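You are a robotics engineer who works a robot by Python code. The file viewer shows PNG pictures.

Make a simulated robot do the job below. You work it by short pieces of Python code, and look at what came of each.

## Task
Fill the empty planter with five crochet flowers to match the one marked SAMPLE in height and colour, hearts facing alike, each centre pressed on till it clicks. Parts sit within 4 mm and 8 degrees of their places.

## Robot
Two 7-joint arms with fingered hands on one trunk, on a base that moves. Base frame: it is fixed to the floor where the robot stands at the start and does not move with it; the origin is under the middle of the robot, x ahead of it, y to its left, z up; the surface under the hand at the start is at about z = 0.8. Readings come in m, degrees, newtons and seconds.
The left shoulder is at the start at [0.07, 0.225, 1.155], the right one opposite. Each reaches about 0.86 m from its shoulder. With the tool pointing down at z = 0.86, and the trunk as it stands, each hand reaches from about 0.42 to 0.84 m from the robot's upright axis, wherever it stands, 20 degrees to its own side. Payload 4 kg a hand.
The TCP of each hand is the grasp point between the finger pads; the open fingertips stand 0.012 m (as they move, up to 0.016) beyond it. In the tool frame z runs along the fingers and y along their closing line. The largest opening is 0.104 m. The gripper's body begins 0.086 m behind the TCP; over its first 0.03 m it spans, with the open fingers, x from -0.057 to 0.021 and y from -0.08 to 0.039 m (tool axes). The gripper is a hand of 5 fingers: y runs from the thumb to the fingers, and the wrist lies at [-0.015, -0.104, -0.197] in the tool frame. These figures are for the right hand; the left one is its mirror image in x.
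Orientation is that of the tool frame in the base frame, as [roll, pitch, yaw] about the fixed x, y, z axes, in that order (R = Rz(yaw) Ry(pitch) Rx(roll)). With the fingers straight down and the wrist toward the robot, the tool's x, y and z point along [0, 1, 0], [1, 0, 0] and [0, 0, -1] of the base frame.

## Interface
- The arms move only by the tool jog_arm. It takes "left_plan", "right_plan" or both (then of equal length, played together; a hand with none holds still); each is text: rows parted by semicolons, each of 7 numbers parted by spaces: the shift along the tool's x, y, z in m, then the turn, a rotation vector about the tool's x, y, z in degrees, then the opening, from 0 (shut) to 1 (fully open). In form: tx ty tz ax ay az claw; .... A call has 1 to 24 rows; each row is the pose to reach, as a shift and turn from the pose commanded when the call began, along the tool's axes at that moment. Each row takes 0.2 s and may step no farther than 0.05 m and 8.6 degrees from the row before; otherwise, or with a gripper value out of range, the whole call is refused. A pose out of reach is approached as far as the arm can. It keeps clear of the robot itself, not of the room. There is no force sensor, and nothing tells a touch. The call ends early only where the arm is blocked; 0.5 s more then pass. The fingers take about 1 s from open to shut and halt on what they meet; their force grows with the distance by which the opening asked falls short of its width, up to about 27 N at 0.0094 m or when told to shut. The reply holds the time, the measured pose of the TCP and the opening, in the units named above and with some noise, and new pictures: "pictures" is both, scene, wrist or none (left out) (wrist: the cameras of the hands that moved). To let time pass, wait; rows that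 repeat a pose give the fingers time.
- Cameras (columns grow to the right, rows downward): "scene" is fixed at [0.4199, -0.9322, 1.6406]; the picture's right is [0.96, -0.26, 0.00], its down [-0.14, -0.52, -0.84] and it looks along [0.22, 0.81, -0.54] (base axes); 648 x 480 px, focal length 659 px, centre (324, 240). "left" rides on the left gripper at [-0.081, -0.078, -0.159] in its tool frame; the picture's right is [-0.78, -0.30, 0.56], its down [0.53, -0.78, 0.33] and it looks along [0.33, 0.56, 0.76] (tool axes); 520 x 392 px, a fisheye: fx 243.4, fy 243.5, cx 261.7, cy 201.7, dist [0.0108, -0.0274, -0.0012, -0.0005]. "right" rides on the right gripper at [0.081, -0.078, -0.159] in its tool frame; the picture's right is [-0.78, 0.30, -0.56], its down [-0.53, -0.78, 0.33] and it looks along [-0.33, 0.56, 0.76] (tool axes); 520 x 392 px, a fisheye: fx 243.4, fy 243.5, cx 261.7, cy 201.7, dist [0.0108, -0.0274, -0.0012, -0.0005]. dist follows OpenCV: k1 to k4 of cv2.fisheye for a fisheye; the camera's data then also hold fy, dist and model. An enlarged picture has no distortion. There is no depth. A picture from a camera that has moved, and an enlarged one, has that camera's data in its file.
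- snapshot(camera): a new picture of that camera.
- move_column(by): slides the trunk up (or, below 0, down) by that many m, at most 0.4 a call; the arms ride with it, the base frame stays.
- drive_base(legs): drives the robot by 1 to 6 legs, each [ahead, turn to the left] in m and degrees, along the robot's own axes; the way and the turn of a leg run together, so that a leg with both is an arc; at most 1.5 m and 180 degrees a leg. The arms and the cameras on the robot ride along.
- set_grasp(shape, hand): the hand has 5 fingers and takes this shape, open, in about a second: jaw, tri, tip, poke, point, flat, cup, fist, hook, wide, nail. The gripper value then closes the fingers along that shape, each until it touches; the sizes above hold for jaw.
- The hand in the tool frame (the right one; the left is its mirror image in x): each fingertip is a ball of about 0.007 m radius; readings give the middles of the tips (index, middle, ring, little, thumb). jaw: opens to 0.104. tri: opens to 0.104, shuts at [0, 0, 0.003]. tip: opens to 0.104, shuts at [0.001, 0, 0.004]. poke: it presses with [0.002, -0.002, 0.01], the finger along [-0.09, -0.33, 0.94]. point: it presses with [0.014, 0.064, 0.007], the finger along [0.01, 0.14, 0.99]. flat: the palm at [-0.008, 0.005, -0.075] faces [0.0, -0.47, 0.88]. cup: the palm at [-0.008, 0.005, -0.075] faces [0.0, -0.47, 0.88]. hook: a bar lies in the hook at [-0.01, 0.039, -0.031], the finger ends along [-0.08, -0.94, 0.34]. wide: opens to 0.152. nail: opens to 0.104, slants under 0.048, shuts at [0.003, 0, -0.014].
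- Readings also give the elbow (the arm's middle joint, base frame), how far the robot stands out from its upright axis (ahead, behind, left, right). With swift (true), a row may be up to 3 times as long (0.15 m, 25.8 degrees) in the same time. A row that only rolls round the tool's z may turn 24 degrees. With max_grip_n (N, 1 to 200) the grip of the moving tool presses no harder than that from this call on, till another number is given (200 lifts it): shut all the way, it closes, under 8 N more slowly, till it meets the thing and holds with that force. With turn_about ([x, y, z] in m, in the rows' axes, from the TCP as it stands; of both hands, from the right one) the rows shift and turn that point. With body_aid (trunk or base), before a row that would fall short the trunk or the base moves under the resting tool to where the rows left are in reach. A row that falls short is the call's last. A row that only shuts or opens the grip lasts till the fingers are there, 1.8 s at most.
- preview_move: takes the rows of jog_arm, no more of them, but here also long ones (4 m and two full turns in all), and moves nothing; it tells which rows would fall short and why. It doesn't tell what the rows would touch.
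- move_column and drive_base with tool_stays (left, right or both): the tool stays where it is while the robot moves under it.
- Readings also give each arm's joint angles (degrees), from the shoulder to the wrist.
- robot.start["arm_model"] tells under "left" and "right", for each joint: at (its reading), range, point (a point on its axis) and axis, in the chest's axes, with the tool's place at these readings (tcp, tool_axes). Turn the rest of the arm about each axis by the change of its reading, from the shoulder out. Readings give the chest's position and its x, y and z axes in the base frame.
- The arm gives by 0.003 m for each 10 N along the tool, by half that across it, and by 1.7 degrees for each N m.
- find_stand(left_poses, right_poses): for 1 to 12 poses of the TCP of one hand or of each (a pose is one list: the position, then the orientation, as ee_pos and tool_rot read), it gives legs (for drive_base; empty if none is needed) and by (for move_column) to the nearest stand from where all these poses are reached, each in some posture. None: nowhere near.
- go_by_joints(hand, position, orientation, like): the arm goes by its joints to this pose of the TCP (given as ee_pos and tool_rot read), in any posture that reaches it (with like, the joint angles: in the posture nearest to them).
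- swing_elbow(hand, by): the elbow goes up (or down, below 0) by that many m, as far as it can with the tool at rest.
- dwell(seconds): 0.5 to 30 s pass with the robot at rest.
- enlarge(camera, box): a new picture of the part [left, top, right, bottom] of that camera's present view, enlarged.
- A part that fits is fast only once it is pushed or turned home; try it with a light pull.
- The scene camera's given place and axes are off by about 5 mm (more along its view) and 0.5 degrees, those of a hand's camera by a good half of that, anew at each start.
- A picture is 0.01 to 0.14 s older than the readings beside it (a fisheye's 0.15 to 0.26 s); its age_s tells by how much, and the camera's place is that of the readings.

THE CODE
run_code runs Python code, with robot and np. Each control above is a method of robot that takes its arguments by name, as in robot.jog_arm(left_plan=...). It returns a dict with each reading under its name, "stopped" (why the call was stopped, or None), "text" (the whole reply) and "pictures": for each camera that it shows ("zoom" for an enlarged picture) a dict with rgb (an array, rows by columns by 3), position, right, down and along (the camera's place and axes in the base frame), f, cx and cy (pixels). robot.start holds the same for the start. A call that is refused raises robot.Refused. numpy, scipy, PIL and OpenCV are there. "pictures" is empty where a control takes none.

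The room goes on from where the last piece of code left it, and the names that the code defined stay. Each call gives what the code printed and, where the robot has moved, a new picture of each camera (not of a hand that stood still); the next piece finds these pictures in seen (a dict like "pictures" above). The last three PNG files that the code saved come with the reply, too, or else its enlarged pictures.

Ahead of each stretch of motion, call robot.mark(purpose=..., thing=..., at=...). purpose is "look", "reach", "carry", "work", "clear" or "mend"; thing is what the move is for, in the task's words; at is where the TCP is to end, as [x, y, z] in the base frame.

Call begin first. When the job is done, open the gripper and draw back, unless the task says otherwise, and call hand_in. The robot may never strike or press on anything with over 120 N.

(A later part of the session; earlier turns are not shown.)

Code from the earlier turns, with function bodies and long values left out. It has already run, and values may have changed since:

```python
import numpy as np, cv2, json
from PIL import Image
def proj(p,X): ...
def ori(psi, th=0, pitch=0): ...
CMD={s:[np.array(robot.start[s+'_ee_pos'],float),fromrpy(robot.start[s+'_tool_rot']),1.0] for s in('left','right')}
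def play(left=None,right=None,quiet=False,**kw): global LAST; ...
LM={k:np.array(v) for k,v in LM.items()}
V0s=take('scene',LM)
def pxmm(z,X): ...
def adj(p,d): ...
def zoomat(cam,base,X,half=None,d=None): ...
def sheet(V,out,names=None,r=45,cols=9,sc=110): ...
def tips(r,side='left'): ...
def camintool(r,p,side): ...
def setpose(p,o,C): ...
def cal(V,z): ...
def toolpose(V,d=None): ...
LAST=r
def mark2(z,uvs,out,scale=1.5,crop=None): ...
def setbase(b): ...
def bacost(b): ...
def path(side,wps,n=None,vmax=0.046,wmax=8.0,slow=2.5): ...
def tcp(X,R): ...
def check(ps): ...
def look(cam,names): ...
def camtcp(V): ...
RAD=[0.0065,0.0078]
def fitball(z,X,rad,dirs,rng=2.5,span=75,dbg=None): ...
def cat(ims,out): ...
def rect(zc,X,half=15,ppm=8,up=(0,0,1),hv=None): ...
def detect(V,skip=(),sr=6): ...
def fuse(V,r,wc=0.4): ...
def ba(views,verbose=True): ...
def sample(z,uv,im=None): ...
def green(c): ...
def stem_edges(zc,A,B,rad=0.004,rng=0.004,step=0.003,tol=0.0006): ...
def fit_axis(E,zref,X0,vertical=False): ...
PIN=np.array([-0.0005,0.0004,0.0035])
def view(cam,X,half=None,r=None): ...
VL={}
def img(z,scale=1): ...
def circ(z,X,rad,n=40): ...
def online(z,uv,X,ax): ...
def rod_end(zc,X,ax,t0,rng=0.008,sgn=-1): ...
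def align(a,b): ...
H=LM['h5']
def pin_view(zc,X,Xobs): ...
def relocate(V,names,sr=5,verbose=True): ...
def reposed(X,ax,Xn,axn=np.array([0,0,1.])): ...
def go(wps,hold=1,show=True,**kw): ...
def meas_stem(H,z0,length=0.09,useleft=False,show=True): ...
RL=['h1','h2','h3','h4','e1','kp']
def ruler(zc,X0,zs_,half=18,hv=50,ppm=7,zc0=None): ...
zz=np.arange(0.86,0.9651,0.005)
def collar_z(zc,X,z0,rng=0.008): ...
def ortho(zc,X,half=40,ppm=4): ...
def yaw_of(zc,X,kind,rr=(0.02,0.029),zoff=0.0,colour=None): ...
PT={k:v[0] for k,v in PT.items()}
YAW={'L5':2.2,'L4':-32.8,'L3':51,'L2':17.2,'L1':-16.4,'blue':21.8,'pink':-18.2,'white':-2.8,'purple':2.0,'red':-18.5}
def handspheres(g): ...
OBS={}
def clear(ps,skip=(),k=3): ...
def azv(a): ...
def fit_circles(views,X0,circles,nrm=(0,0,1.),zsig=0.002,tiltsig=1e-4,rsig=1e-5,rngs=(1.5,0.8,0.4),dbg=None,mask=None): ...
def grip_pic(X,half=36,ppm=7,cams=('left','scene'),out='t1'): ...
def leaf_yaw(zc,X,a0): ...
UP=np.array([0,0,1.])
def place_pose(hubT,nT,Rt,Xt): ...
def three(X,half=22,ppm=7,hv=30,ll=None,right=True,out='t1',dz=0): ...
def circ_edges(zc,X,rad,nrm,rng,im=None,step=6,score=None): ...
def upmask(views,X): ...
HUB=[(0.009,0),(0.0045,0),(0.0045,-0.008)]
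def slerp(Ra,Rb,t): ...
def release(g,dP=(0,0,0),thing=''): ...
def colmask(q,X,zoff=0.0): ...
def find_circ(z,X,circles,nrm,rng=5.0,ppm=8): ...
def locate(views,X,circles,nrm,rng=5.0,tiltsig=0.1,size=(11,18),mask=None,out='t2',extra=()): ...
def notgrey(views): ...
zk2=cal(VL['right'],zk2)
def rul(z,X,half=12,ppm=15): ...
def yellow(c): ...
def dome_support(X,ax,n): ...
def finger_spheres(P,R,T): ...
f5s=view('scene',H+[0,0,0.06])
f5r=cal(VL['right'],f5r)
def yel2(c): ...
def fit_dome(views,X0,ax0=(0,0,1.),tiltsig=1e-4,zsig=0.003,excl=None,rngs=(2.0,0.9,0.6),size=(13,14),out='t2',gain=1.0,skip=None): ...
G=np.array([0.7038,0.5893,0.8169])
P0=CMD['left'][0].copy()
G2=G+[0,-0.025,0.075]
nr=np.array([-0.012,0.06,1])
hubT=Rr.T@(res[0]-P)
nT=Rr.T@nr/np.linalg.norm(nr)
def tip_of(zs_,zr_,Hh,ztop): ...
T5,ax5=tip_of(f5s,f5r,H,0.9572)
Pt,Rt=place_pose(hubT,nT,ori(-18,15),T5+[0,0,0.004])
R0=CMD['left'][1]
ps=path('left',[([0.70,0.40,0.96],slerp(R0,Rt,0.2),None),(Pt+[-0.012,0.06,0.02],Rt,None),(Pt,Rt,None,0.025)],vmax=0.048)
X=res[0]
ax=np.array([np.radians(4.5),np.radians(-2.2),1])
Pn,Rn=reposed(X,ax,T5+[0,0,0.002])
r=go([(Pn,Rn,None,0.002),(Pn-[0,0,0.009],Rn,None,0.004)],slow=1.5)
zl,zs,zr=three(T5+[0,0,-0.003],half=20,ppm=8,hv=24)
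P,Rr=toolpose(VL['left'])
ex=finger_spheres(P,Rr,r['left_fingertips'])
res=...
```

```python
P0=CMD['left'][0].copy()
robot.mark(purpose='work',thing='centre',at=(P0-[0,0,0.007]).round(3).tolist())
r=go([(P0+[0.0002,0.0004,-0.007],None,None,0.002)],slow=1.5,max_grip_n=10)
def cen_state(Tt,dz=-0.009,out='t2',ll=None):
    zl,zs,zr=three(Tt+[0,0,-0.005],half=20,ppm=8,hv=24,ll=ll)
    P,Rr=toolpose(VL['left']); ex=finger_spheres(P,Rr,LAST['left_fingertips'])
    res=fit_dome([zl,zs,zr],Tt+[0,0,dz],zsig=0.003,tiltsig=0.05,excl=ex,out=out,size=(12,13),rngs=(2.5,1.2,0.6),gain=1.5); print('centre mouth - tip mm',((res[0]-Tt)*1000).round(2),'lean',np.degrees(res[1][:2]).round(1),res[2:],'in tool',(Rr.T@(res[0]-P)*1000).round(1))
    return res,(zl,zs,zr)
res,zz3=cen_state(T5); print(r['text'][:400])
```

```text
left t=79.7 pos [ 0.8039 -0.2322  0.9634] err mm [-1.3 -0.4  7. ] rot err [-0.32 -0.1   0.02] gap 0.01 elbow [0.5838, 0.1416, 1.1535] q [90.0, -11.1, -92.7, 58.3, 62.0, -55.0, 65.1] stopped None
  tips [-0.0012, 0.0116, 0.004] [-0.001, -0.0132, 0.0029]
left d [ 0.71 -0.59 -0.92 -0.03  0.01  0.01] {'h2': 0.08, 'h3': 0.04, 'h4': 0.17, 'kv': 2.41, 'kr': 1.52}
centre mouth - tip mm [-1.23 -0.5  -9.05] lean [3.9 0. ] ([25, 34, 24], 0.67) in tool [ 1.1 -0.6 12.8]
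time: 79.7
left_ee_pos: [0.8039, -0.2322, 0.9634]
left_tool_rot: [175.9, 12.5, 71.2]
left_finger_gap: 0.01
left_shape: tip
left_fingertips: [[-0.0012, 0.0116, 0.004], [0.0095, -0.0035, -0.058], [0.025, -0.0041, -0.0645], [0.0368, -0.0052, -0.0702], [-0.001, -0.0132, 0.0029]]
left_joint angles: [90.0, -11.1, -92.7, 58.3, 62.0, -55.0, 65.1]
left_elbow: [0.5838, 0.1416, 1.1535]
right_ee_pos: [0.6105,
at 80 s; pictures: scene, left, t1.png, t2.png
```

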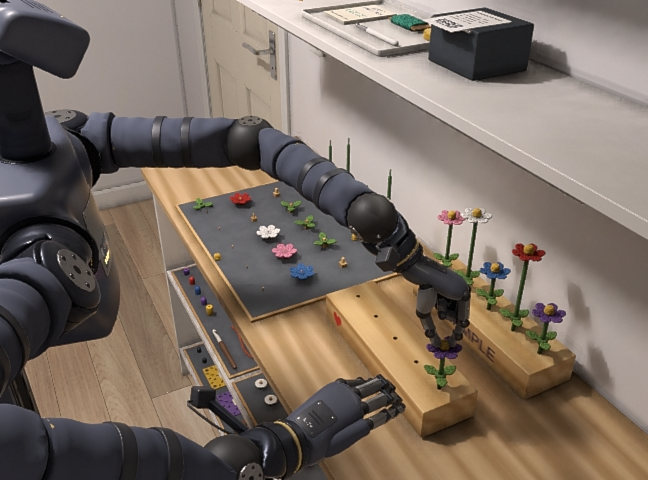

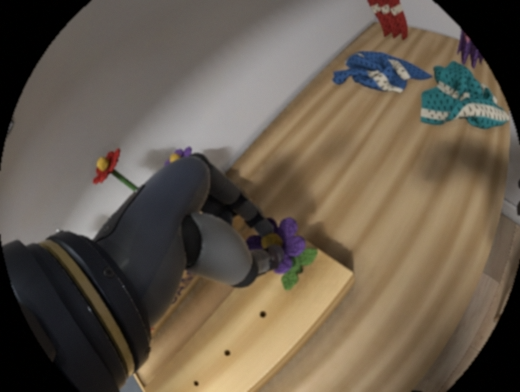

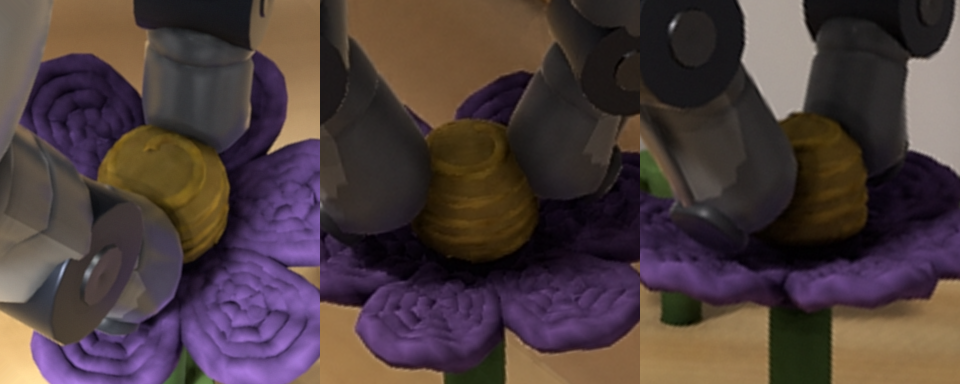

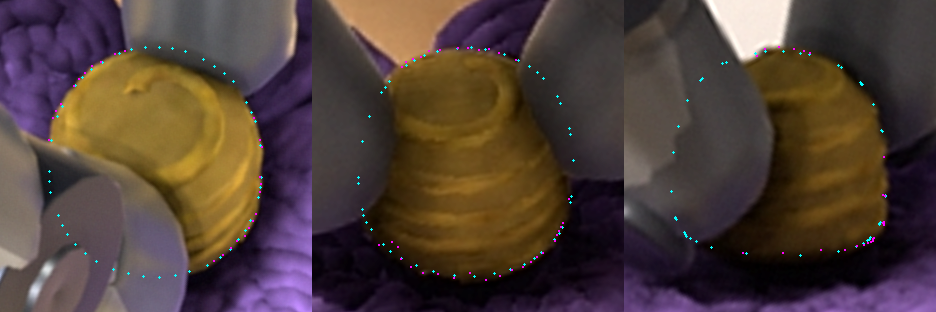

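```python
kvs=fit_dome([cal(V0s,V0s['z']['kv']),zk2],LM['kv']-[0,0,0.0062],out=None); print('sample',kvs)
print('collar before',collar_z(view('right',np.r_[H[:2],0.89],20),H,0.880,0.004))
za=view('right',np.r_[H[:2],0.92],36)
P0=CMD['left'][0].copy()
robot.mark(purpose='work',thing='centre',at=(P0+[0,0,0.0095]).round(3).tolist())
r=go([(P0+[0,0,0.0095],None,None,0.004)],slow=1.5)
zb_=view('right',np.r_[H[:2],0.92],36)
res,zz3=cen_state(T5,dz=-0.005,out=None)
cat([ruler(za,H,zz,half=36,ppm=5.5,hv=58),ruler(zb_,H,zz,half=36,ppm=5.5,hv=58)],'t2')
```

```text
sample (array([ 1.0053, -0.2032,  0.9487]), array([0., 0., 1.]), [60, 60], 0.55)
collar before 881.71
left t=81.3 pos [ 0.8046 -0.2315  0.9678] err mm [-0.6  0.3  1.9] rot err [-0.1  -0.07 -0.  ] gap 0.0116 elbow [0.5817, 0.143, 1.1553] q [90.5, -11.0, -92.1, 58.3, 62.5, -55.8, 64.5] stopped None
  tips [-0.0012, 0.0116, 0.004] [0.0002, -0.013, 0.0031]
left d [ 0.73  0.13 -1.42 -0.    0.06  0.04] {'h2': 0.05, 'h3': 0.03, 'h4': 0.14, 'kr': 0.61}
centre mouth - tip mm [-0.71 -0.23 -4.22] lean [3.5 1.2] ([27, 38, 27], 0.59) in tool [ 1.6 -0.6 14.9]
at 81 s; pictures: scene, left, t1.png, t2.png
```

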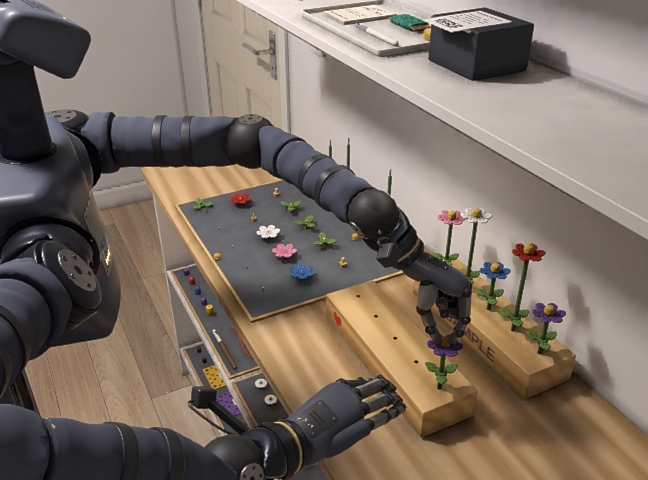

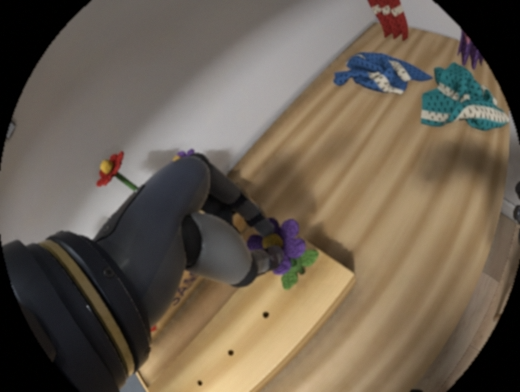

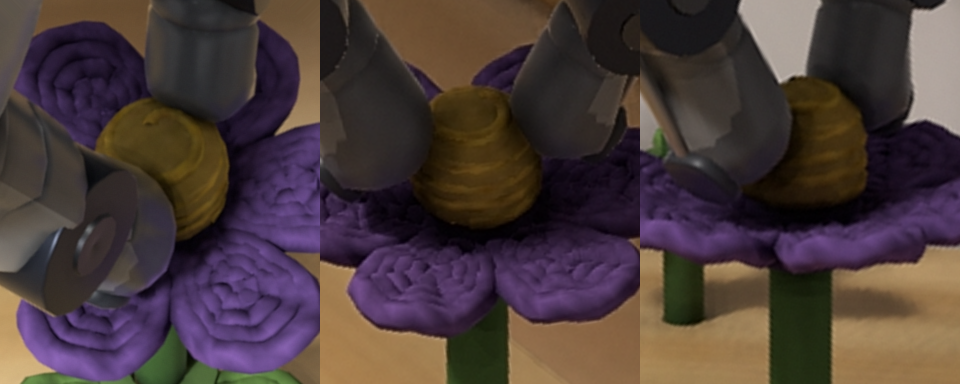

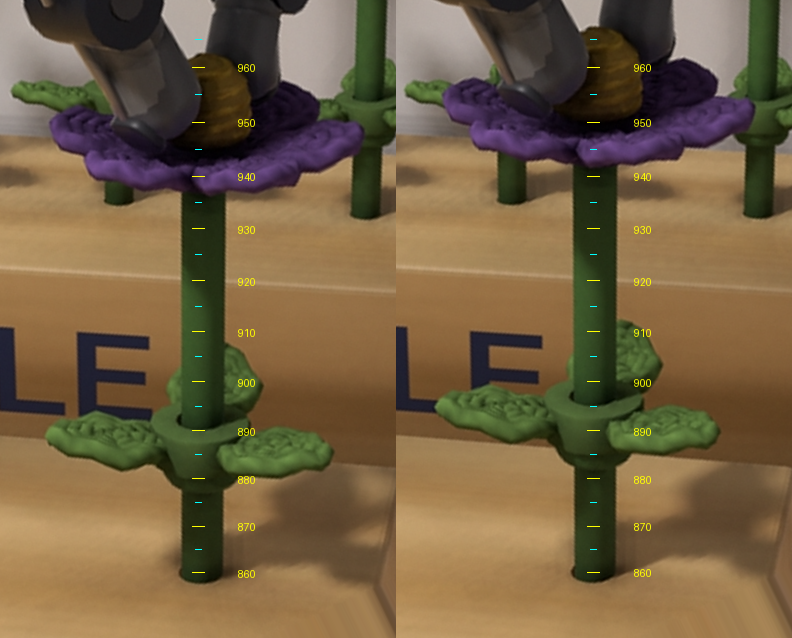

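```python
P0=CMD['left'][0].copy()
robot.mark(purpose='work',thing='centre',at=(P0-[0,0,0.0055]).round(3).tolist())
r=go([(P0+[0.0004,0.0003,-0.0055],None,None,0.004)],slow=1.2,hold=0,quiet=True,show=False)
release(0.26,thing='centre')
OBS['f5']=(H[0],H[1],0.03,0.8,0.952); OBS['f5c']=(H[0],H[1],0.0085,0.8,0.963)
P0,R0,_=CMD['left']; P0=P0.copy()
for psi in(30,45,55):
    R=ori(psi,25); G=np.array([*LM['s3'][:2],0.986]); Pg=tcp(G,R); x0=azv(psi+90)
    ps=path('left',[(P0+[-0.003,0.006,0.025],R0,0.3,0.025),([0.745,0.1,1.01],slerp(R0,R,0.55),0.32),(Pg+0.03*x0+[-0.03,-0.03,0.05],R,0.32),(Pg+0.018*x0+[0,0,0.025],R,0.32,0.03),(Pg,R,0.32,0.018)],vmax=0.048); print(psi,len(ps),end=' '); clear(ps,skip=('f5','f5c'),k=4)
    clear([(Pg+[0,0,dz],R,0.05) for dz in(0,0.03,0.07)],skip=('s3',))
```

```text
30 24 clearance mm [('s3', np.float64(9.8), 21), ('s2', np.float64(29.7), 23), ('shelf', np.float64(30.0), 17), ('wall', np.float64(64.2), 21)]
clearance mm [('shelf', np.float64(8.8), 2), ('s2', np.float64(29.7), 0), ('wall', np.float64(68.6), 0)]
45 24 clearance mm [('s3', np.float64(8.7), 21), ('s2', np.float64(30.0), 23), ('shelf', np.float64(34.5), 18), ('wall', np.float64(72.1), 22)]
clearance mm [('shelf', np.float64(8.8), 2), ('s2', np.float64(30.0), 0), ('wall', np.float64(77.6), 0)]
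55 24 clearance mm [('s3', np.float64(8.7), 21), ('s2', np.float64(33.2), 23), ('shelf', np.float64(34.6), 17), ('s4', np.float64(76.8), 23)]
clearance mm [('shelf', np.float64(8.8), 2), ('s2', np.float64(33.2), 0), ('s4', np.float64(82.7), 0)]
at 84 s; pictures: scene, left
```

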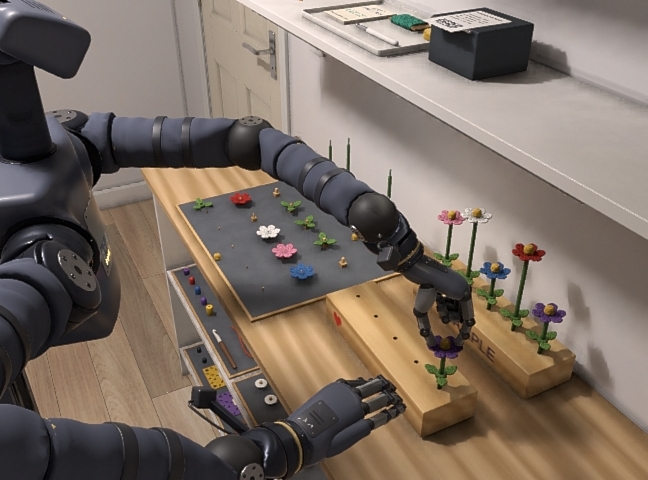

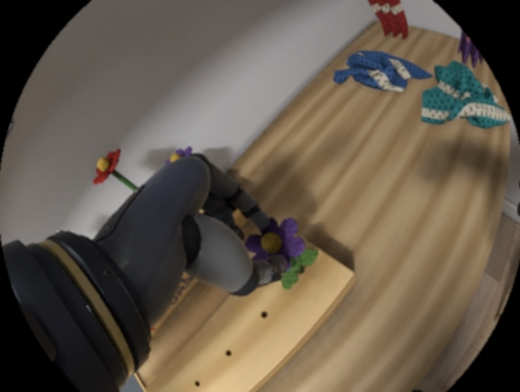

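```python
R=ori(42,25); G=np.array([*LM['s3'][:2],0.986]); Pg=tcp(G,R); x0=azv(132)
ps=path('left',[(P0+[-0.003,0.006,0.025],R0,0.3,0.03),([0.745,0.1,1.01],slerp(R0,R,0.6),0.36),(Pg+0.03*x0+[-0.025,-0.025,0.05],R,0.36),(Pg+0.016*x0+[0,0,0.028],R,0.36,0.028),(Pg,R,0.36,0.018)],vmax=0.049,n=None); check(ps); clear(ps,skip=('f5','f5c'),k=4)
robot.mark(purpose='reach',thing='tall stem',at=Pg.round(3).tolist())
r=play(left=ps+ps[-1:] if len(ps)<24 else ps)
def stem_pick_meas(n,G,lms):
    zl=view('left',G+[0,0,0.008],36); relocate(VL['left'],lms); zl=cal(VL['left'],zl); zs=view('scene',G-[0,0,0.02])
    E1=stem_edges(zs,G-[0,0,0.07],G+[0,0,0.012]); E2=stem_edges(zl,G-[0,0,0.015],G+[0,0,0.012],step=0.002)
    X,ax,rms=fit_axis(E1+E2,G[2],G,True); P,Rr=toolpose(VL['left']); d=X-(P+Rr@PIN)
    print(len(E1),len(E2),'stem',X,'rms %.2f'%rms,'shift mm',(d*1000).round(2),'in tool',(Rr.T@d*1000).round(2))
    T=P+np.array(LAST['left_fingertips'])[[0,4]]@Rr.T; ims=[]
    for z in(zl,zs):
        q=rect(z,G,34,6); ims.append(mark2(q,circ(q,T[0],RAD[0],24)+circ(q,T[1],RAD[1],24)+[proj(q,X)],None,1))
    cat(ims,'t1'); return d
d=stem_pick_meas('s3',G,['s4','s5','p2','p3','p4','s3'])
f5s=view('scene',H+[0,0,0.06]); f5r=view('right',H+[0,0,0.06],36); relocate(VL['right'],RL,verbose=False); f5r=cal(VL['right'],f5r)
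cat([ruler(f5s,H,zz,half=36,ppm=5,hv=55),ruler(f5r,H,zz,half=36,ppm=5,hv=55)],'t2')
```

```text
24 every row is in reach
clearance mm [('s3', np.float64(10.9), 23), ('s2', np.float64(29.8), 23), ('shelf', np.float64(31.7), 17), ('wall', np.float64(69.5), 21)]
left t=88.7 pos [0.8448 0.4094 0.9898] err mm [0.4 0.  0.8] rot err [ 0.1   0.34 -0.08] gap 0.038 elbow [0.4128, 0.52, 1.1574] q [90.6, 66.8, -90.0, 90.8, 60.9, -57.1, 83.0] stopped None
left d [-1.56 -0.79 -0.08  0.05 -0.08  0.03] {'s4': 0.11, 's5': 0.09, 's3': 0.31}
28 14 stem [0.8459 0.4079 0.986 ] rms 0.03 shift mm [-0.12 -2.02 -1.53] in tool [-0.65 -1.44  1.98]
at 89 s; pictures: scene, left, t1.png, t2.png
```

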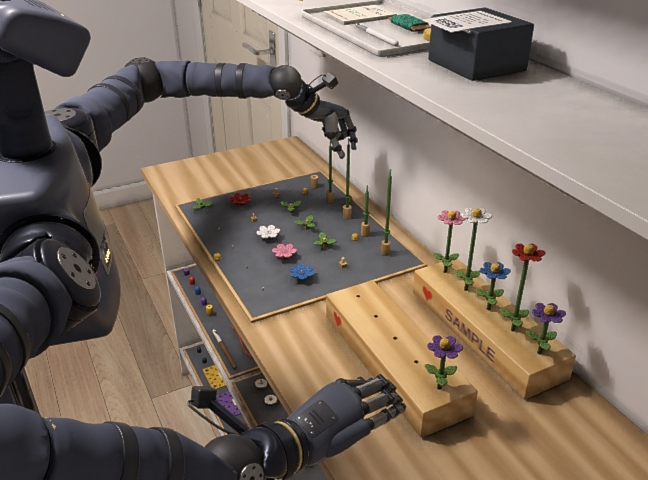

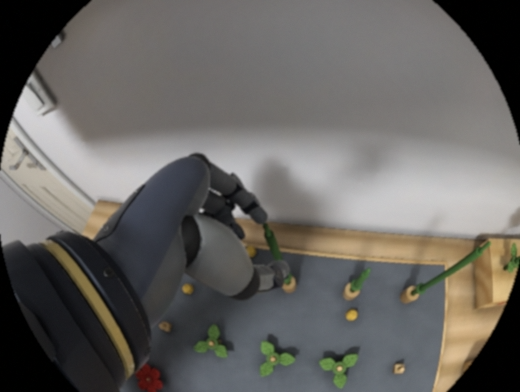

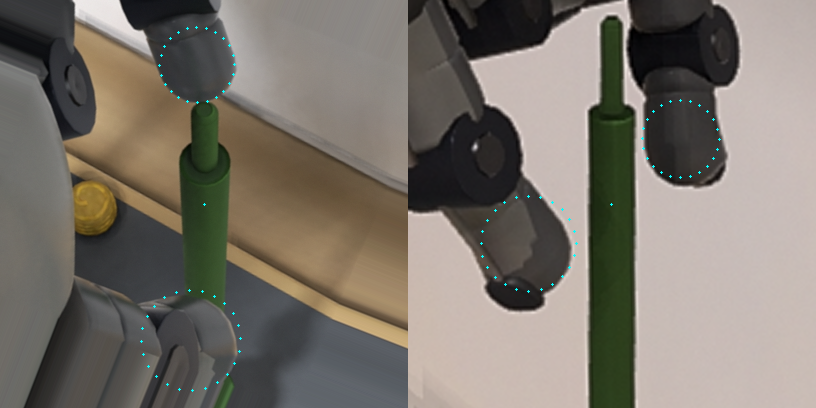

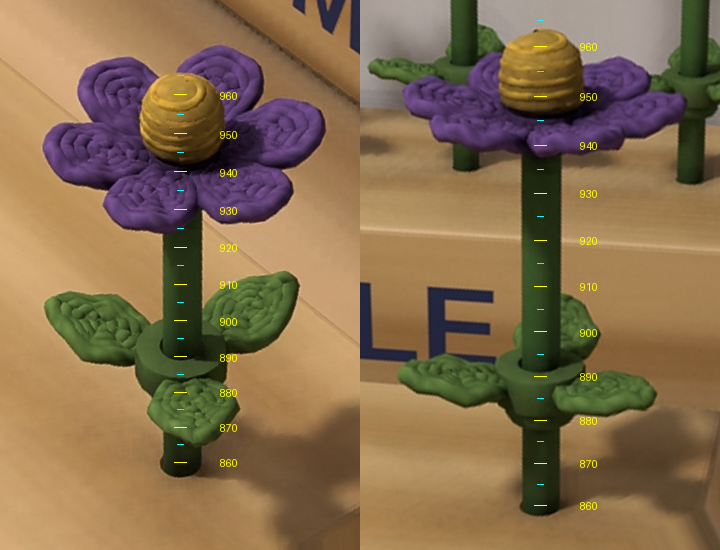

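```python
Pn=CMD['left'][0]+[0.0001,-0.0018,0]; R=CMD['left'][1]
robot.mark(purpose='reach',thing='tall stem',at=Pn.round(3).tolist())
r=play(left=[(Pn,R,0.26),(Pn,R,0.025),(Pn,R,0.025)],max_grip_n=6); print(r['left_fingertips'][0],r['left_fingertips'][4])
robot.mark(purpose='carry',thing='tall stem',at=(Pn+[-0.02,0,0.05]).round(3).tolist())
r=go([(Pn+[0,0,0.037],None,None,0.012),(Pn+[-0.02,-0.005,0.048],None,None,0.015)])
G2=G+[-0.02,-0.005,0.048]
def held_stem(G2,Lf):
    zs=view('scene',G2-[0,0,Lf/2-0.01],half=60 if Lf>0.12 else 40); zl=view('left',G2-[0,0,0.01],40)
    A=G2-[0,0,Lf-0.005]; B=G2+[0,0,0.012]
    E1=stem_edges(zs,A,B,rng=0.014,tol=0.0009); E2=stem_edges(zl,A,B,step=0.001,rng=0.012)
    X,ax,rms=fit_axis(E1+E2,G2[2],G2); print(len(E1),len(E2),X,'lean',np.degrees(ax[:2]).round(1),'rms %.2f'%rms)
    cat([img(rect(zs,G2-[0,0,Lf/2-0.015],35,2.6,hv=100)),img(zl)],'t1'); return X,ax/np.linalg.norm(ax)
X,ax=held_stem(G2,0.178)
```

```text
left t=91.2 pos [0.8441 0.408  0.9896] err mm [-0.4  0.4  0.6] rot err [ 0.1   0.34 -0.08] gap 0.0057 elbow [0.4128, 0.52, 1.1574] q [90.6, 66.7, -90.0, 91.1, 60.7, -57.3, 83.4] stopped None
[-0.001, 0.0069, 0.0034] [-0.0006, -0.0125, 0.0026]
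left t=93.2 pos [0.8239 0.4022 1.0391] err mm [-0.6 -0.4  2.1] rot err [ 0.03  0.27 -0.18] gap 0.0056 elbow [0.3973, 0.5241, 1.1764] q [99.9, 68.9, -92.2, 95.4, 65.1, -63.7, 82.2] stopped None
  tips [-0.0006, 0.0051, 0.004] [-0.0006, -0.0125, 0.0026]
51 55 [0.8232 0.4011 1.034 ] lean [1.3 1.2] rms 0.06
at 93 s; pictures: scene, left, t1.png
```

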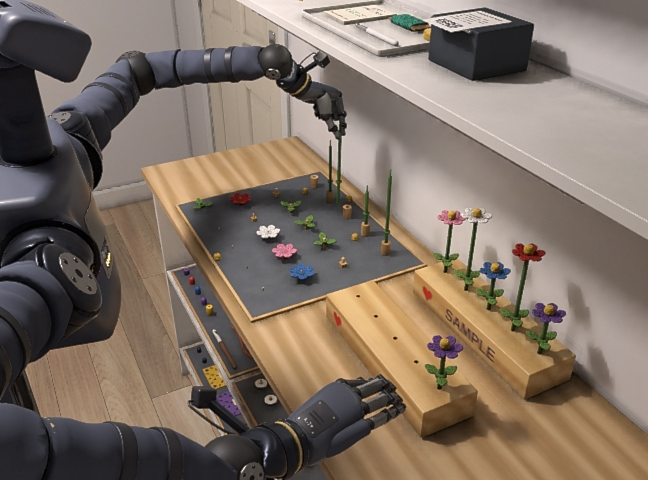

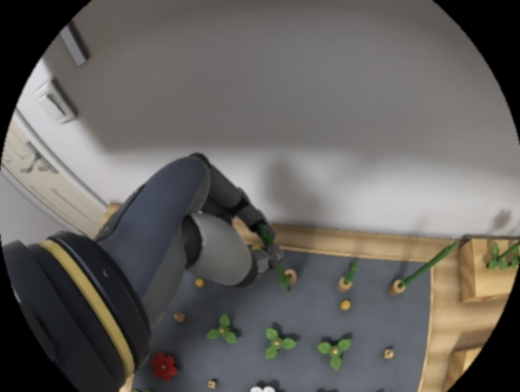

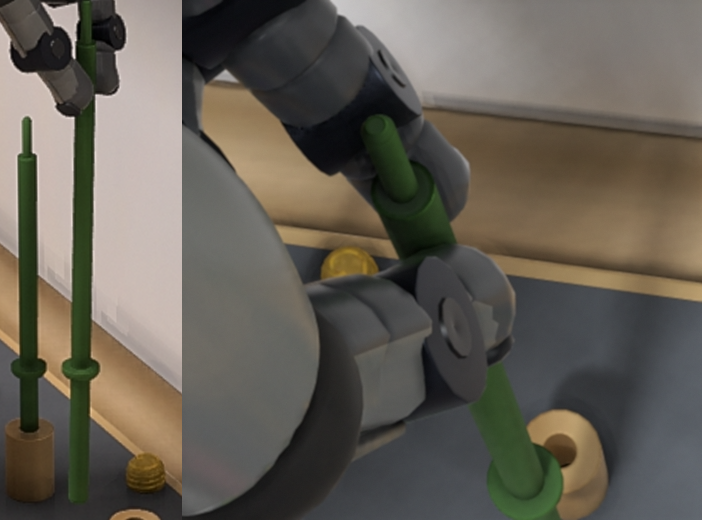

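```python
H=LM['h4']; OBS.pop('s3',None)
P,R0=toolpose(VL['left']); axT=R0.T@ax; botT=R0.T@(X-0.1775*ax-P)
Pt,Rt=place_pose(botT,axT,ori(12,25),H+[0,0,0.005]); R0=CMD['left'][1]
ps=path('left',[([0.755,0.30,1.06],slerp(R0,Rt,0.3),None),([0.755,0.05,1.068],slerp(R0,Rt,0.8),None),(Pt+[-0.008,0.035,0.012],Rt,None),(Pt,Rt,None,0.022)]); check(ps); clear(ps)
robot.mark(purpose='carry',thing='tall stem',at=Pt.round(3).tolist())
r=play(left=ps+ps[-1:]); print(r['left_fingertips'][0],r['left_fingertips'][4])
RL=['h1','h2','h3','e1','kp']
def meas_stem(H,z0,length=0.09,show=True,rng=0.009):
    zs=view('scene',H+[0,0,z0+0.04]); zr=view('right',H+[0,0,z0+0.035],35)
    relocate(VL['right'],RL,verbose=False); zr=cal(VL['right'],zr)
    A=H+[0,0,z0+0.005]; B=H+[0,0,z0+length]
    Es=[stem_edges(zs,A,B,rng=rng),stem_edges(zr,A,B,rng=rng)]
    X,ax,rms=fit_axis(Es[0]+Es[1],H[2]+z0,H)
    e=[rod_end(z,X,ax,-0.001) for z in(zs,zr)]; zb=[z0+t+0.0025*k for t,k in e]
    print('n',[len(e) for e in Es],'offset mm',((X-H)*1000).round(2),'lean deg',np.degrees(ax[:2]).round(2),'rms %.2f'%rms,'foot mm',(np.array(zb)*1000).round(1))
    if show: cat([img(rect(zs,H+[0,0,z0+0.04],22,3,hv=62)),img(rect(zr,H+[0,0,z0+0.04],22,3,hv=62)),img(rect(zs,H+[0,0,z0/2],12,12,hv=15.5)),img(rect(zr,H+[0,0,z0/2],12,12,hv=15.5))],'t1')
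    return X,ax,np.mean(zb)
X,ax,zb=meas_stem(H,0.007,rng=0.014)
```

```text
17 every row is in reach
clearance mm [('shelf', np.float64(19.2), 2), ('s2', np.float64(90.1), 0), ('f5', np.float64(90.9), 16)]
left t=96.9 pos [ 0.7924 -0.1652  1.0487] err mm [-0.2  0.7  2.2] rot err [-0.03  0.04  0.16] gap 0.0056 elbow [0.5866, 0.2091, 1.2044] q [99.9, 0.3, -90.4, 79.4, 58.5, -72.4, 105.5] stopped None
[-0.0006, 0.0051, 0.004] [-0.0006, -0.0125, 0.0026]
n [24, 21] offset mm [ 0.26 -0.22  7.  ] lean deg [-0.43 -0.17] rms 0.02 foot mm [8.3 7.8]
at 97 s; pictures: scene, left, t1.png
```

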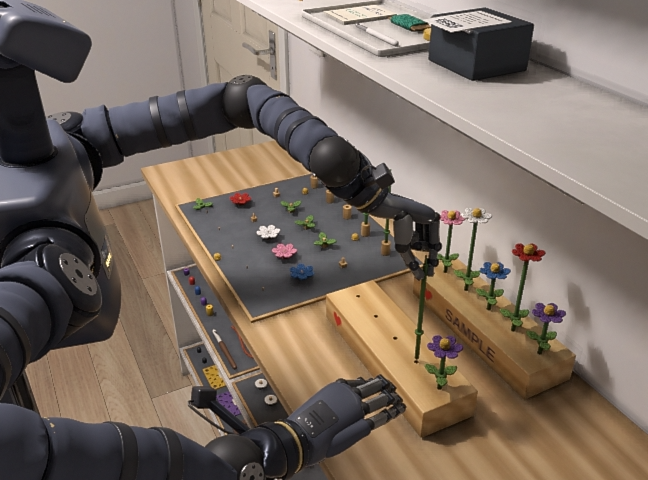

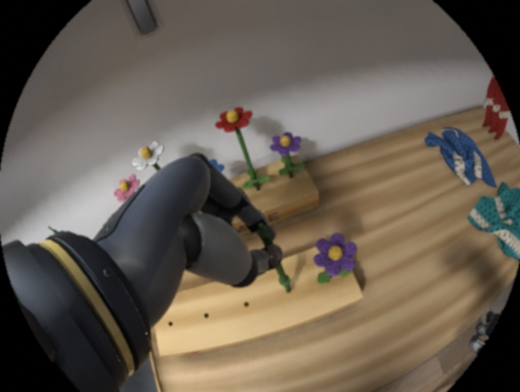

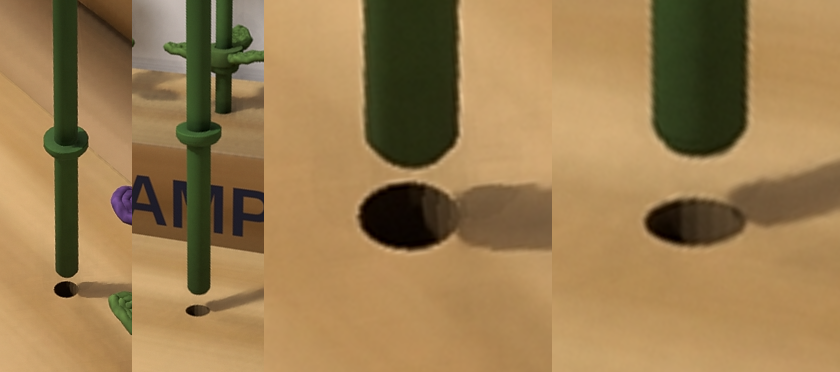

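```python
def insert_stem(H,X,ax,zb,thing):
    P0=CMD['left'][0]+np.r_[(H-X)[:2]-0.0*ax[:2],0]; top=np.r_[-ax[:2]*(CMD['left'][0][2]-X[2]),0]
    robot.mark(purpose='carry',thing=thing,at=(P0-[0,0,zb+0.0355]).round(3).tolist())
    go([(P0-[0,0,max(zb-0.002,0.0005)],None,None,0.004),(P0-[0,0,zb+0.007],None,None,0.005)],slow=1.2,hold=0)
    X2,ax2,_=meas_stem(H,0.0,length=0.08,show=False)
    if np.linalg.norm((X2-H)[:2])>0.0007 or np.linalg.norm(ax2[:2])>0.025: print('NOT IN'); return False
    top=np.r_[-ax2[:2]*(CMD['left'][0][2]-H[2]),0]
    go([(P0+top-[0,0,zb+0.0358],None,None,0.008)],slow=1.8)
    X2,ax2,_=meas_stem(H,0.0,length=0.08,show=False)
    z3=view('scene',H+[0,0,0.04]); z1=view('right',H+[0,0,0.04],30); relocate(VL['right'],RL,verbose=False); z1=cal(VL['right'],z1)
    print('collar',collar_z(z3,X2,0.885),collar_z(z1,X2,0.885)); return True
insert_stem(H,X,ax,zb,'tall stem')
```

```text
left t=98.4 pos [ 0.7915 -0.1656  1.0324] err mm [-0.8  0.1  0.9] rot err [-0.03  0.04  0.16] gap 0.0056 elbow [0.5857, 0.211, 1.2026] q [98.7, 0.5, -92.0, 80.3, 57.1, -71.2, 107.2] stopped None
  tips [-0.0006, 0.0051, 0.004] [-0.0006, -0.0125, 0.0026]
n [21, 23] offset mm [-0.29  0.14  0.  ] lean deg [-0.61 -0.37] rms 0.04 foot mm [-0.8 -0.4]
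left t=99.8 pos [ 0.7934 -0.1625  1.0069] err mm [-0.8  2.1  4.2] rot err [-0.13  0.02  0.16] gap 0.0056 elbow [0.5888, 0.2065, 1.1843] q [95.9, 0.8, -93.5, 80.6, 54.1, -69.7, 108.6] stopped None
  tips [-0.0006, 0.0051, 0.004] [-0.0006, -0.0125, 0.0026]
n [22, 23] offset mm [0.31 0.43 0.  ] lean deg [-0.04  0.15] rms 0.05 foot mm [-1.2 -0.8]
collar 883.56 883.12
at 100 s; pictures: scene, left, 667_zoom.png, 668_zoom.png, 669_zoom.png
```

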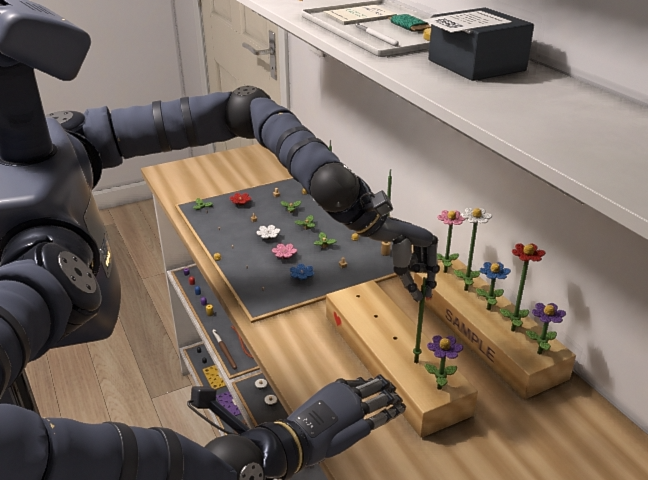

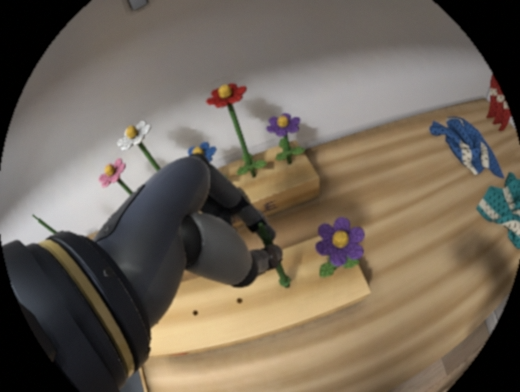

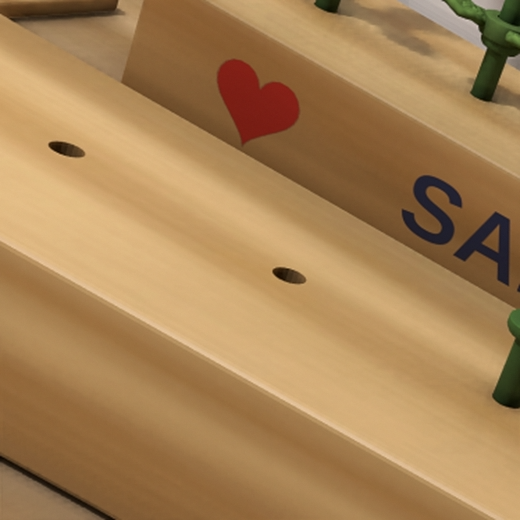

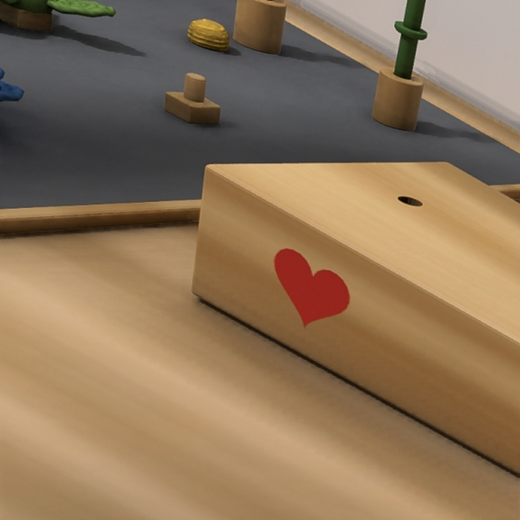

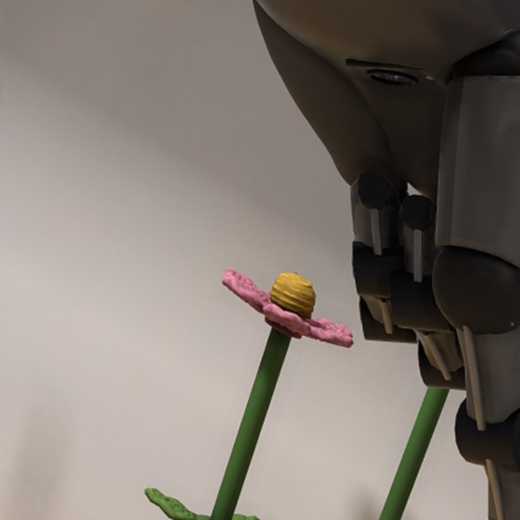

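```python
OBS['f4']=(H[0],H[1],0.004,0.8,1.038)
for n,psi in(('L4',57.2),('L4',-62.8),('L3',21),('L2',-12.8),('L1',73.6),('L1',-46.4)):
    R=ori(psi,31); L=np.array([*PT[n][:2],0.8212 if n!='L1' else 0.8165]); print(n,psi,end=' '); clear([(tcp(L+0.0082*azv(psi-90),R),R,g) for g in(0.5,0.1)],skip=(n,),k=3)
for th in(25,31,35):
    R=ori(-18,th); print(th,end=' '); clear([(tcp(np.r_[H[:2],z_]+0.0082*azv(252),R),R,0.11) for z_ in np.arange(0.8885,1.0,0.01)],k=4)
    S=handspheres(0.11); W=S[:,:3]@R.T-R@PIN+0.0082*azv(252); dd=np.hypot(W[:,0],W[:,1])-S[:,3]-0.004; print('   by height',[(round(w[2]*1000),round(a*1000,1)) for w,a in zip(W,dd) if a<0.012 and w[2]>0.012])
cat([Image.new('RGB',(8,8))],'t1')
```

```text
L4 57.2 clearance mm [('L3', np.float64(6.4), 0), ('mat', np.float64(18.5), 0), ('pink', np.float64(28.2), 0)]
L4 -62.8 clearance mm [('s2', np.float64(8.3), 0), ('L3', np.float64(10.1), 0), ('c4', np.float64(11.3), 0)]
L3 21 clearance mm [('L2', np.float64(0.8), 0), ('white', np.float64(17.0), 0), ('mat', np.float64(18.5), 0)]
L2 -12.8 clearance mm [('mat', np.float64(18.5), 0), ('c2', np.float64(26.1), 0), ('peg1', np.float64(31.9), 0)]
L1 73.6 clearance mm [('mat', np.float64(13.8), 0), ('red', np.float64(49.8), 1), ('purple', np.float64(120.4), 0)]
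L1 -46.4 clearance mm [('red', np.float64(4.5), 0), ('mat', np.float64(13.8), 0), ('purple', np.float64(95.9), 0)]
25 clearance mm [('f4', np.float64(3.1), 0), ('f5', np.float64(18.9), 0), ('planter', np.float64(20.7), 0), ('f5c', np.float64(40.4), 0)]
   by height [(16, np.float64(6.0)), (16, np.float64(3.5)), (27, np.float64(11.8)), (17, np.float64(11.6)), (17, np.float64(9.1)), (40, np.float64(10.5)), (31, np.float64(6.5)), (22, np.float64(6.0)), (22, np.float64(5.0)), (84, np.float64(10.0)), (89, np.float64(8.1))]
31 clearance mm [('f4', np.float64(3.1), 0), ('f5', np.float64(18.9), 0), ('planter', np.float64(20.7), 0), ('f5c', np.float64(40.4), 0)]
   by height [(16, np.float64(5.8)), (16, np.float64(3.3)), (16, np.float64(11.7)), (16, np.float64(9.2)), (28, np.float64(9.5)), (20, np.float64(7.8)), (20, np.float64(6.8))]
35 clearance mm [('f4', np.float64(3.2), 0), ('f5', np.float64(18.8), 0), ('planter', np.float64(20.6), 0), ('f5c', np.float64(40.3), 0)]
   by height [(15, np.float64(5.8)), (15, np.float64(3.3)), (16, np.float64(11.9)), (16, np.float64(9.4)), (26, np.float64(11.4)), (18, np.float64(8.8)), (18, np.float64(7.8))]
at 100 s; pictures: t1.png
```

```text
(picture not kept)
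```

```python
def fly(ps,skip=(),k=4):
    check(ps); clear(ps,skip=skip,k=k)
    if len(ps)<24: ps=ps+ps[-1:]
    return play(left=ps)
def leave(g,wps,thing,**kw):
    """open the pinch and draw back in one call"""
    P0,R0,_=CMD['left']; robot.mark(purpose='clear',thing=thing,at=np.round(wps[-1][0],3).tolist())
    first=[(P0.copy(),R0,g)]; g0=CMD['left'][2]; CMD['left'][2]=g; ps=first+path('left',wps,slow=1.0,**kw); CMD['left'][2]=g0
    return play(left=ps,quiet=True)
P0,R0,_=CMD['left']; P0=P0.copy()
leave(0.27,[(P0+[0,0,0.002]+0.03*azv(102)+[0,0,0.015],R0,0.3,0.025)],'tall stem')
n='L2'; psi=YAW[n]-30; R=ori(psi,31); L=np.array([*PT[n][:2],0.8212]); Pg=tcp(L+0.0082*azv(psi-90),R)
ps=path('left',[([0.73,0.2,0.99],slerp(R0,R,0.7),0.45),(Pg+[0,-0.02,0.085],R,0.5),(Pg+[0,0,0.035],R,0.5,0.03),(Pg,R,0.5,0.02)],vmax=0.049)
robot.mark(purpose='reach',thing='leaves',at=Pg.round(3).tolist())
r=fly(ps,skip=(n,))
MATLM=['p1','p2','p3','p4','p5','h1','h2','e1']
def leaf_pick_meas(n,L,psi,ztop=0.8254):
    zl=view('left',L,45); relocate(VL['left'],MATLM); zl=cal(VL['left'],zl); zs=view('scene',L)
    X,nr=locate([zl,zs],np.r_[L[:2],ztop],HUB[:2],UP,rng=3,tiltsig=1e-4,size=(14,12),out='t2')
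    a=leaf_yaw(zl,X,psi-90); P,Rr=toolpose(VL['left']); G=X-[0,0,0.0042]+0.0082*azv(a); d=G-(P+Rr@PIN)
    print('hub',X,'yaw of leaf %.1f'%a,'shift mm',(d*1000).round(2),'tool-cmd',((P-CMD['left'][0])*1000).round(1))
    T=P+np.array(LAST['left_fingertips'])[[0,4]]@Rr.T; ims=[]
    for z in(zl,zs):
        q=rect(z,L,42,5); ims.append(mark2(q,circ(q,T[0],RAD[0],24)+circ(q,T[1],RAD[1],24),None,1))
    cat(ims,'t1'); return d,a
d,a=leaf_pick_meas(n,L,psi)
X4,ax4,_=meas_stem(H,0.0,length=0.09,show=False)
```

```text
21 every row is in reach
clearance mm [('mat', np.float64(18.5), 20), ('c2', np.float64(26.1), 20), ('peg1', np.float64(31.9), 20), ('L3', np.float64(35.2), 19)]
left t=106.4 pos [0.7171 0.468  0.8265] err mm [-1.3  0.5  2.6] rot err [-0.18  0.13 -0.15] gap 0.0509 elbow [0.3637, 0.5372, 1.1125] q [67.3, 74.1, -91.2, 65.4, 146.8, -50.4, -41.0] stopped None
left d [-0.43  0.35 -1.14  0.    0.03 -0.09] {'p3': 0.14, 'p4': 0.13, 'p5': 0.18, 'h1': 0.04, 'h2': 0.04}
locate: ray miss [0.1, 0.1] inliers 0.61 lean [-0.  0.]
hub [0.7196 0.4739 0.8256] yaw of leaf -102.9 shift mm [ 0.8  -0.06 -1.52] tool-cmd [-1.3  0.7  1.7]
n [24, 24] offset mm [ 0.14 -0.04  0.  ] lean deg [-0.06 -0.11] rms 0.02 foot mm [-0.9 -0.5]
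at 106 s; pictures: scene, left, t2.png, t1.png
```

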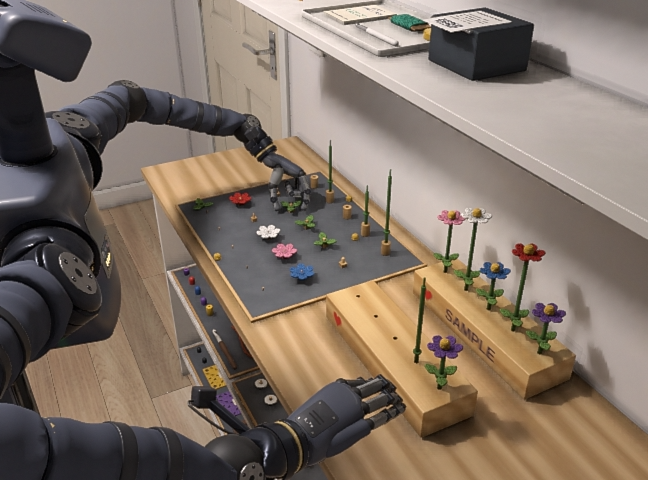

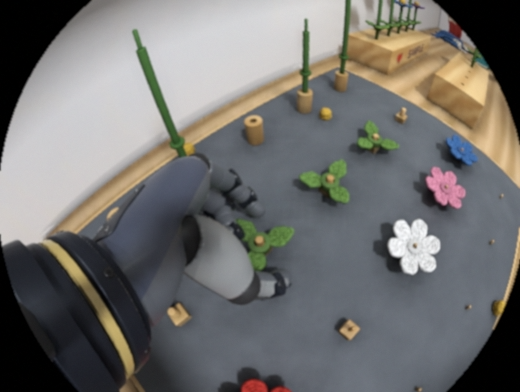

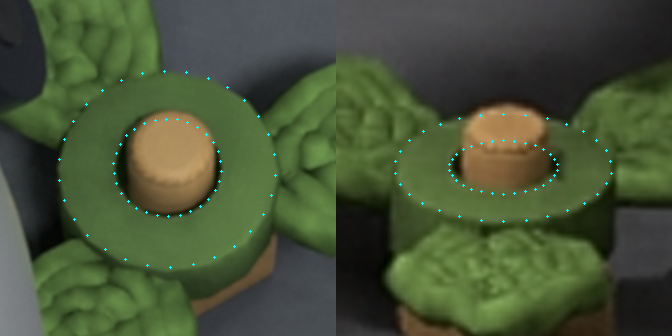

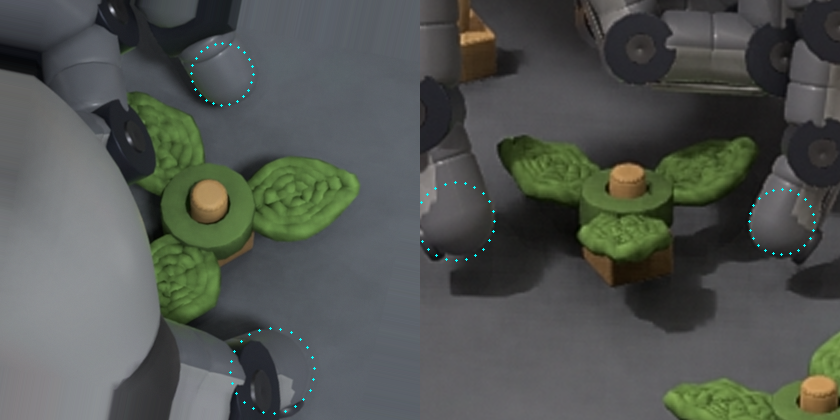

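```python
def leaf_grab(d,L,a,lift=(0,-0.015,0.05)):
    Pn=CMD['left'][0]+d; R=CMD['left'][1]
    robot.mark(purpose='reach',thing='leaves',at=Pn.round(3).tolist())
    r=play(left=[(Pn,R,0.44),(Pn,R,0.38),(Pn,R,0.065),(Pn,R,0.065)],max_grip_n=6,quiet=True); print('closed',r['left_finger_gap'],r['left_fingertips'][0],r['left_fingertips'][4])
    T=np.array(r['left_fingertips']); 
    if T[0,1]-T[4,1]>0.031: grip_pic(L); print('NOT NESTED'); return None
    robot.mark(purpose='carry',thing='leaves',at=(Pn+lift).round(3).tolist())
    go([(Pn+[0,0,0.014],None,None,0.007),(Pn+lift,None,None,0.025)])
    return leaf_inhand(a)
def leaf_inhand(a,lms=None):
    c=CMD['left'][0]+CMD['left'][1]@np.array([0.006,0,-0.004])
    zl=view('left',c,45); relocate(VL['left'],lms or MATLM); zl=cal(VL['left'],zl); zs=view('scene',c)
    X,nr=locate([zl,zs],c,HUB,UP,rng=5,size=(14,12),mask=upmask([zl,zs],c),out='t2')
    P,Rr=toolpose(VL['left']); hubT=Rr.T@(X-P); nT=Rr.T@nr/np.linalg.norm(nr); a2=leaf_yaw(zl,X,a); print('hub in tool',(hubT*1000).round(1),'yaw %.1f'%a2)
    cat([img(rect(z,c,38,5)) for z in(zl,zs)],'t1'); return hubT,nT,a2
hubT,nT,a2=leaf_grab(d,L,a)
```

```text
closed 0.0101 [-0.001, 0.0099, 0.0035] [-0.0011, -0.0122, 0.003]
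left t=110.0 pos [0.718  0.4544 0.873 ] err mm [-1.2  1.9  0.6] rot err [-0.08  0.11 -0.15] gap 0.0102 elbow [0.3503, 0.5434, 1.1242] q [72.7, 77.7, -89.8, 72.9, 139.3, -51.2, -31.1] stopped None
  tips [-0.001, 0.0099, 0.0035] [-0.0011, -0.0122, 0.003]
left d [-0.02 -0.07  0.01 -0.03 -0.07 -0.15] {'p3': 0.07, 'p4': 0.02, 'p5': 0.01, 'h1': 0.07, 'h2': 0.08}
locate: ray miss [0.07, 0.07] inliers 0.76 lean [-0.4  1.4]
hub in tool [ 6.   0.2 -5.8] yaw -105.2
at 110 s; pictures: scene, left, t2.png, t1.png
```

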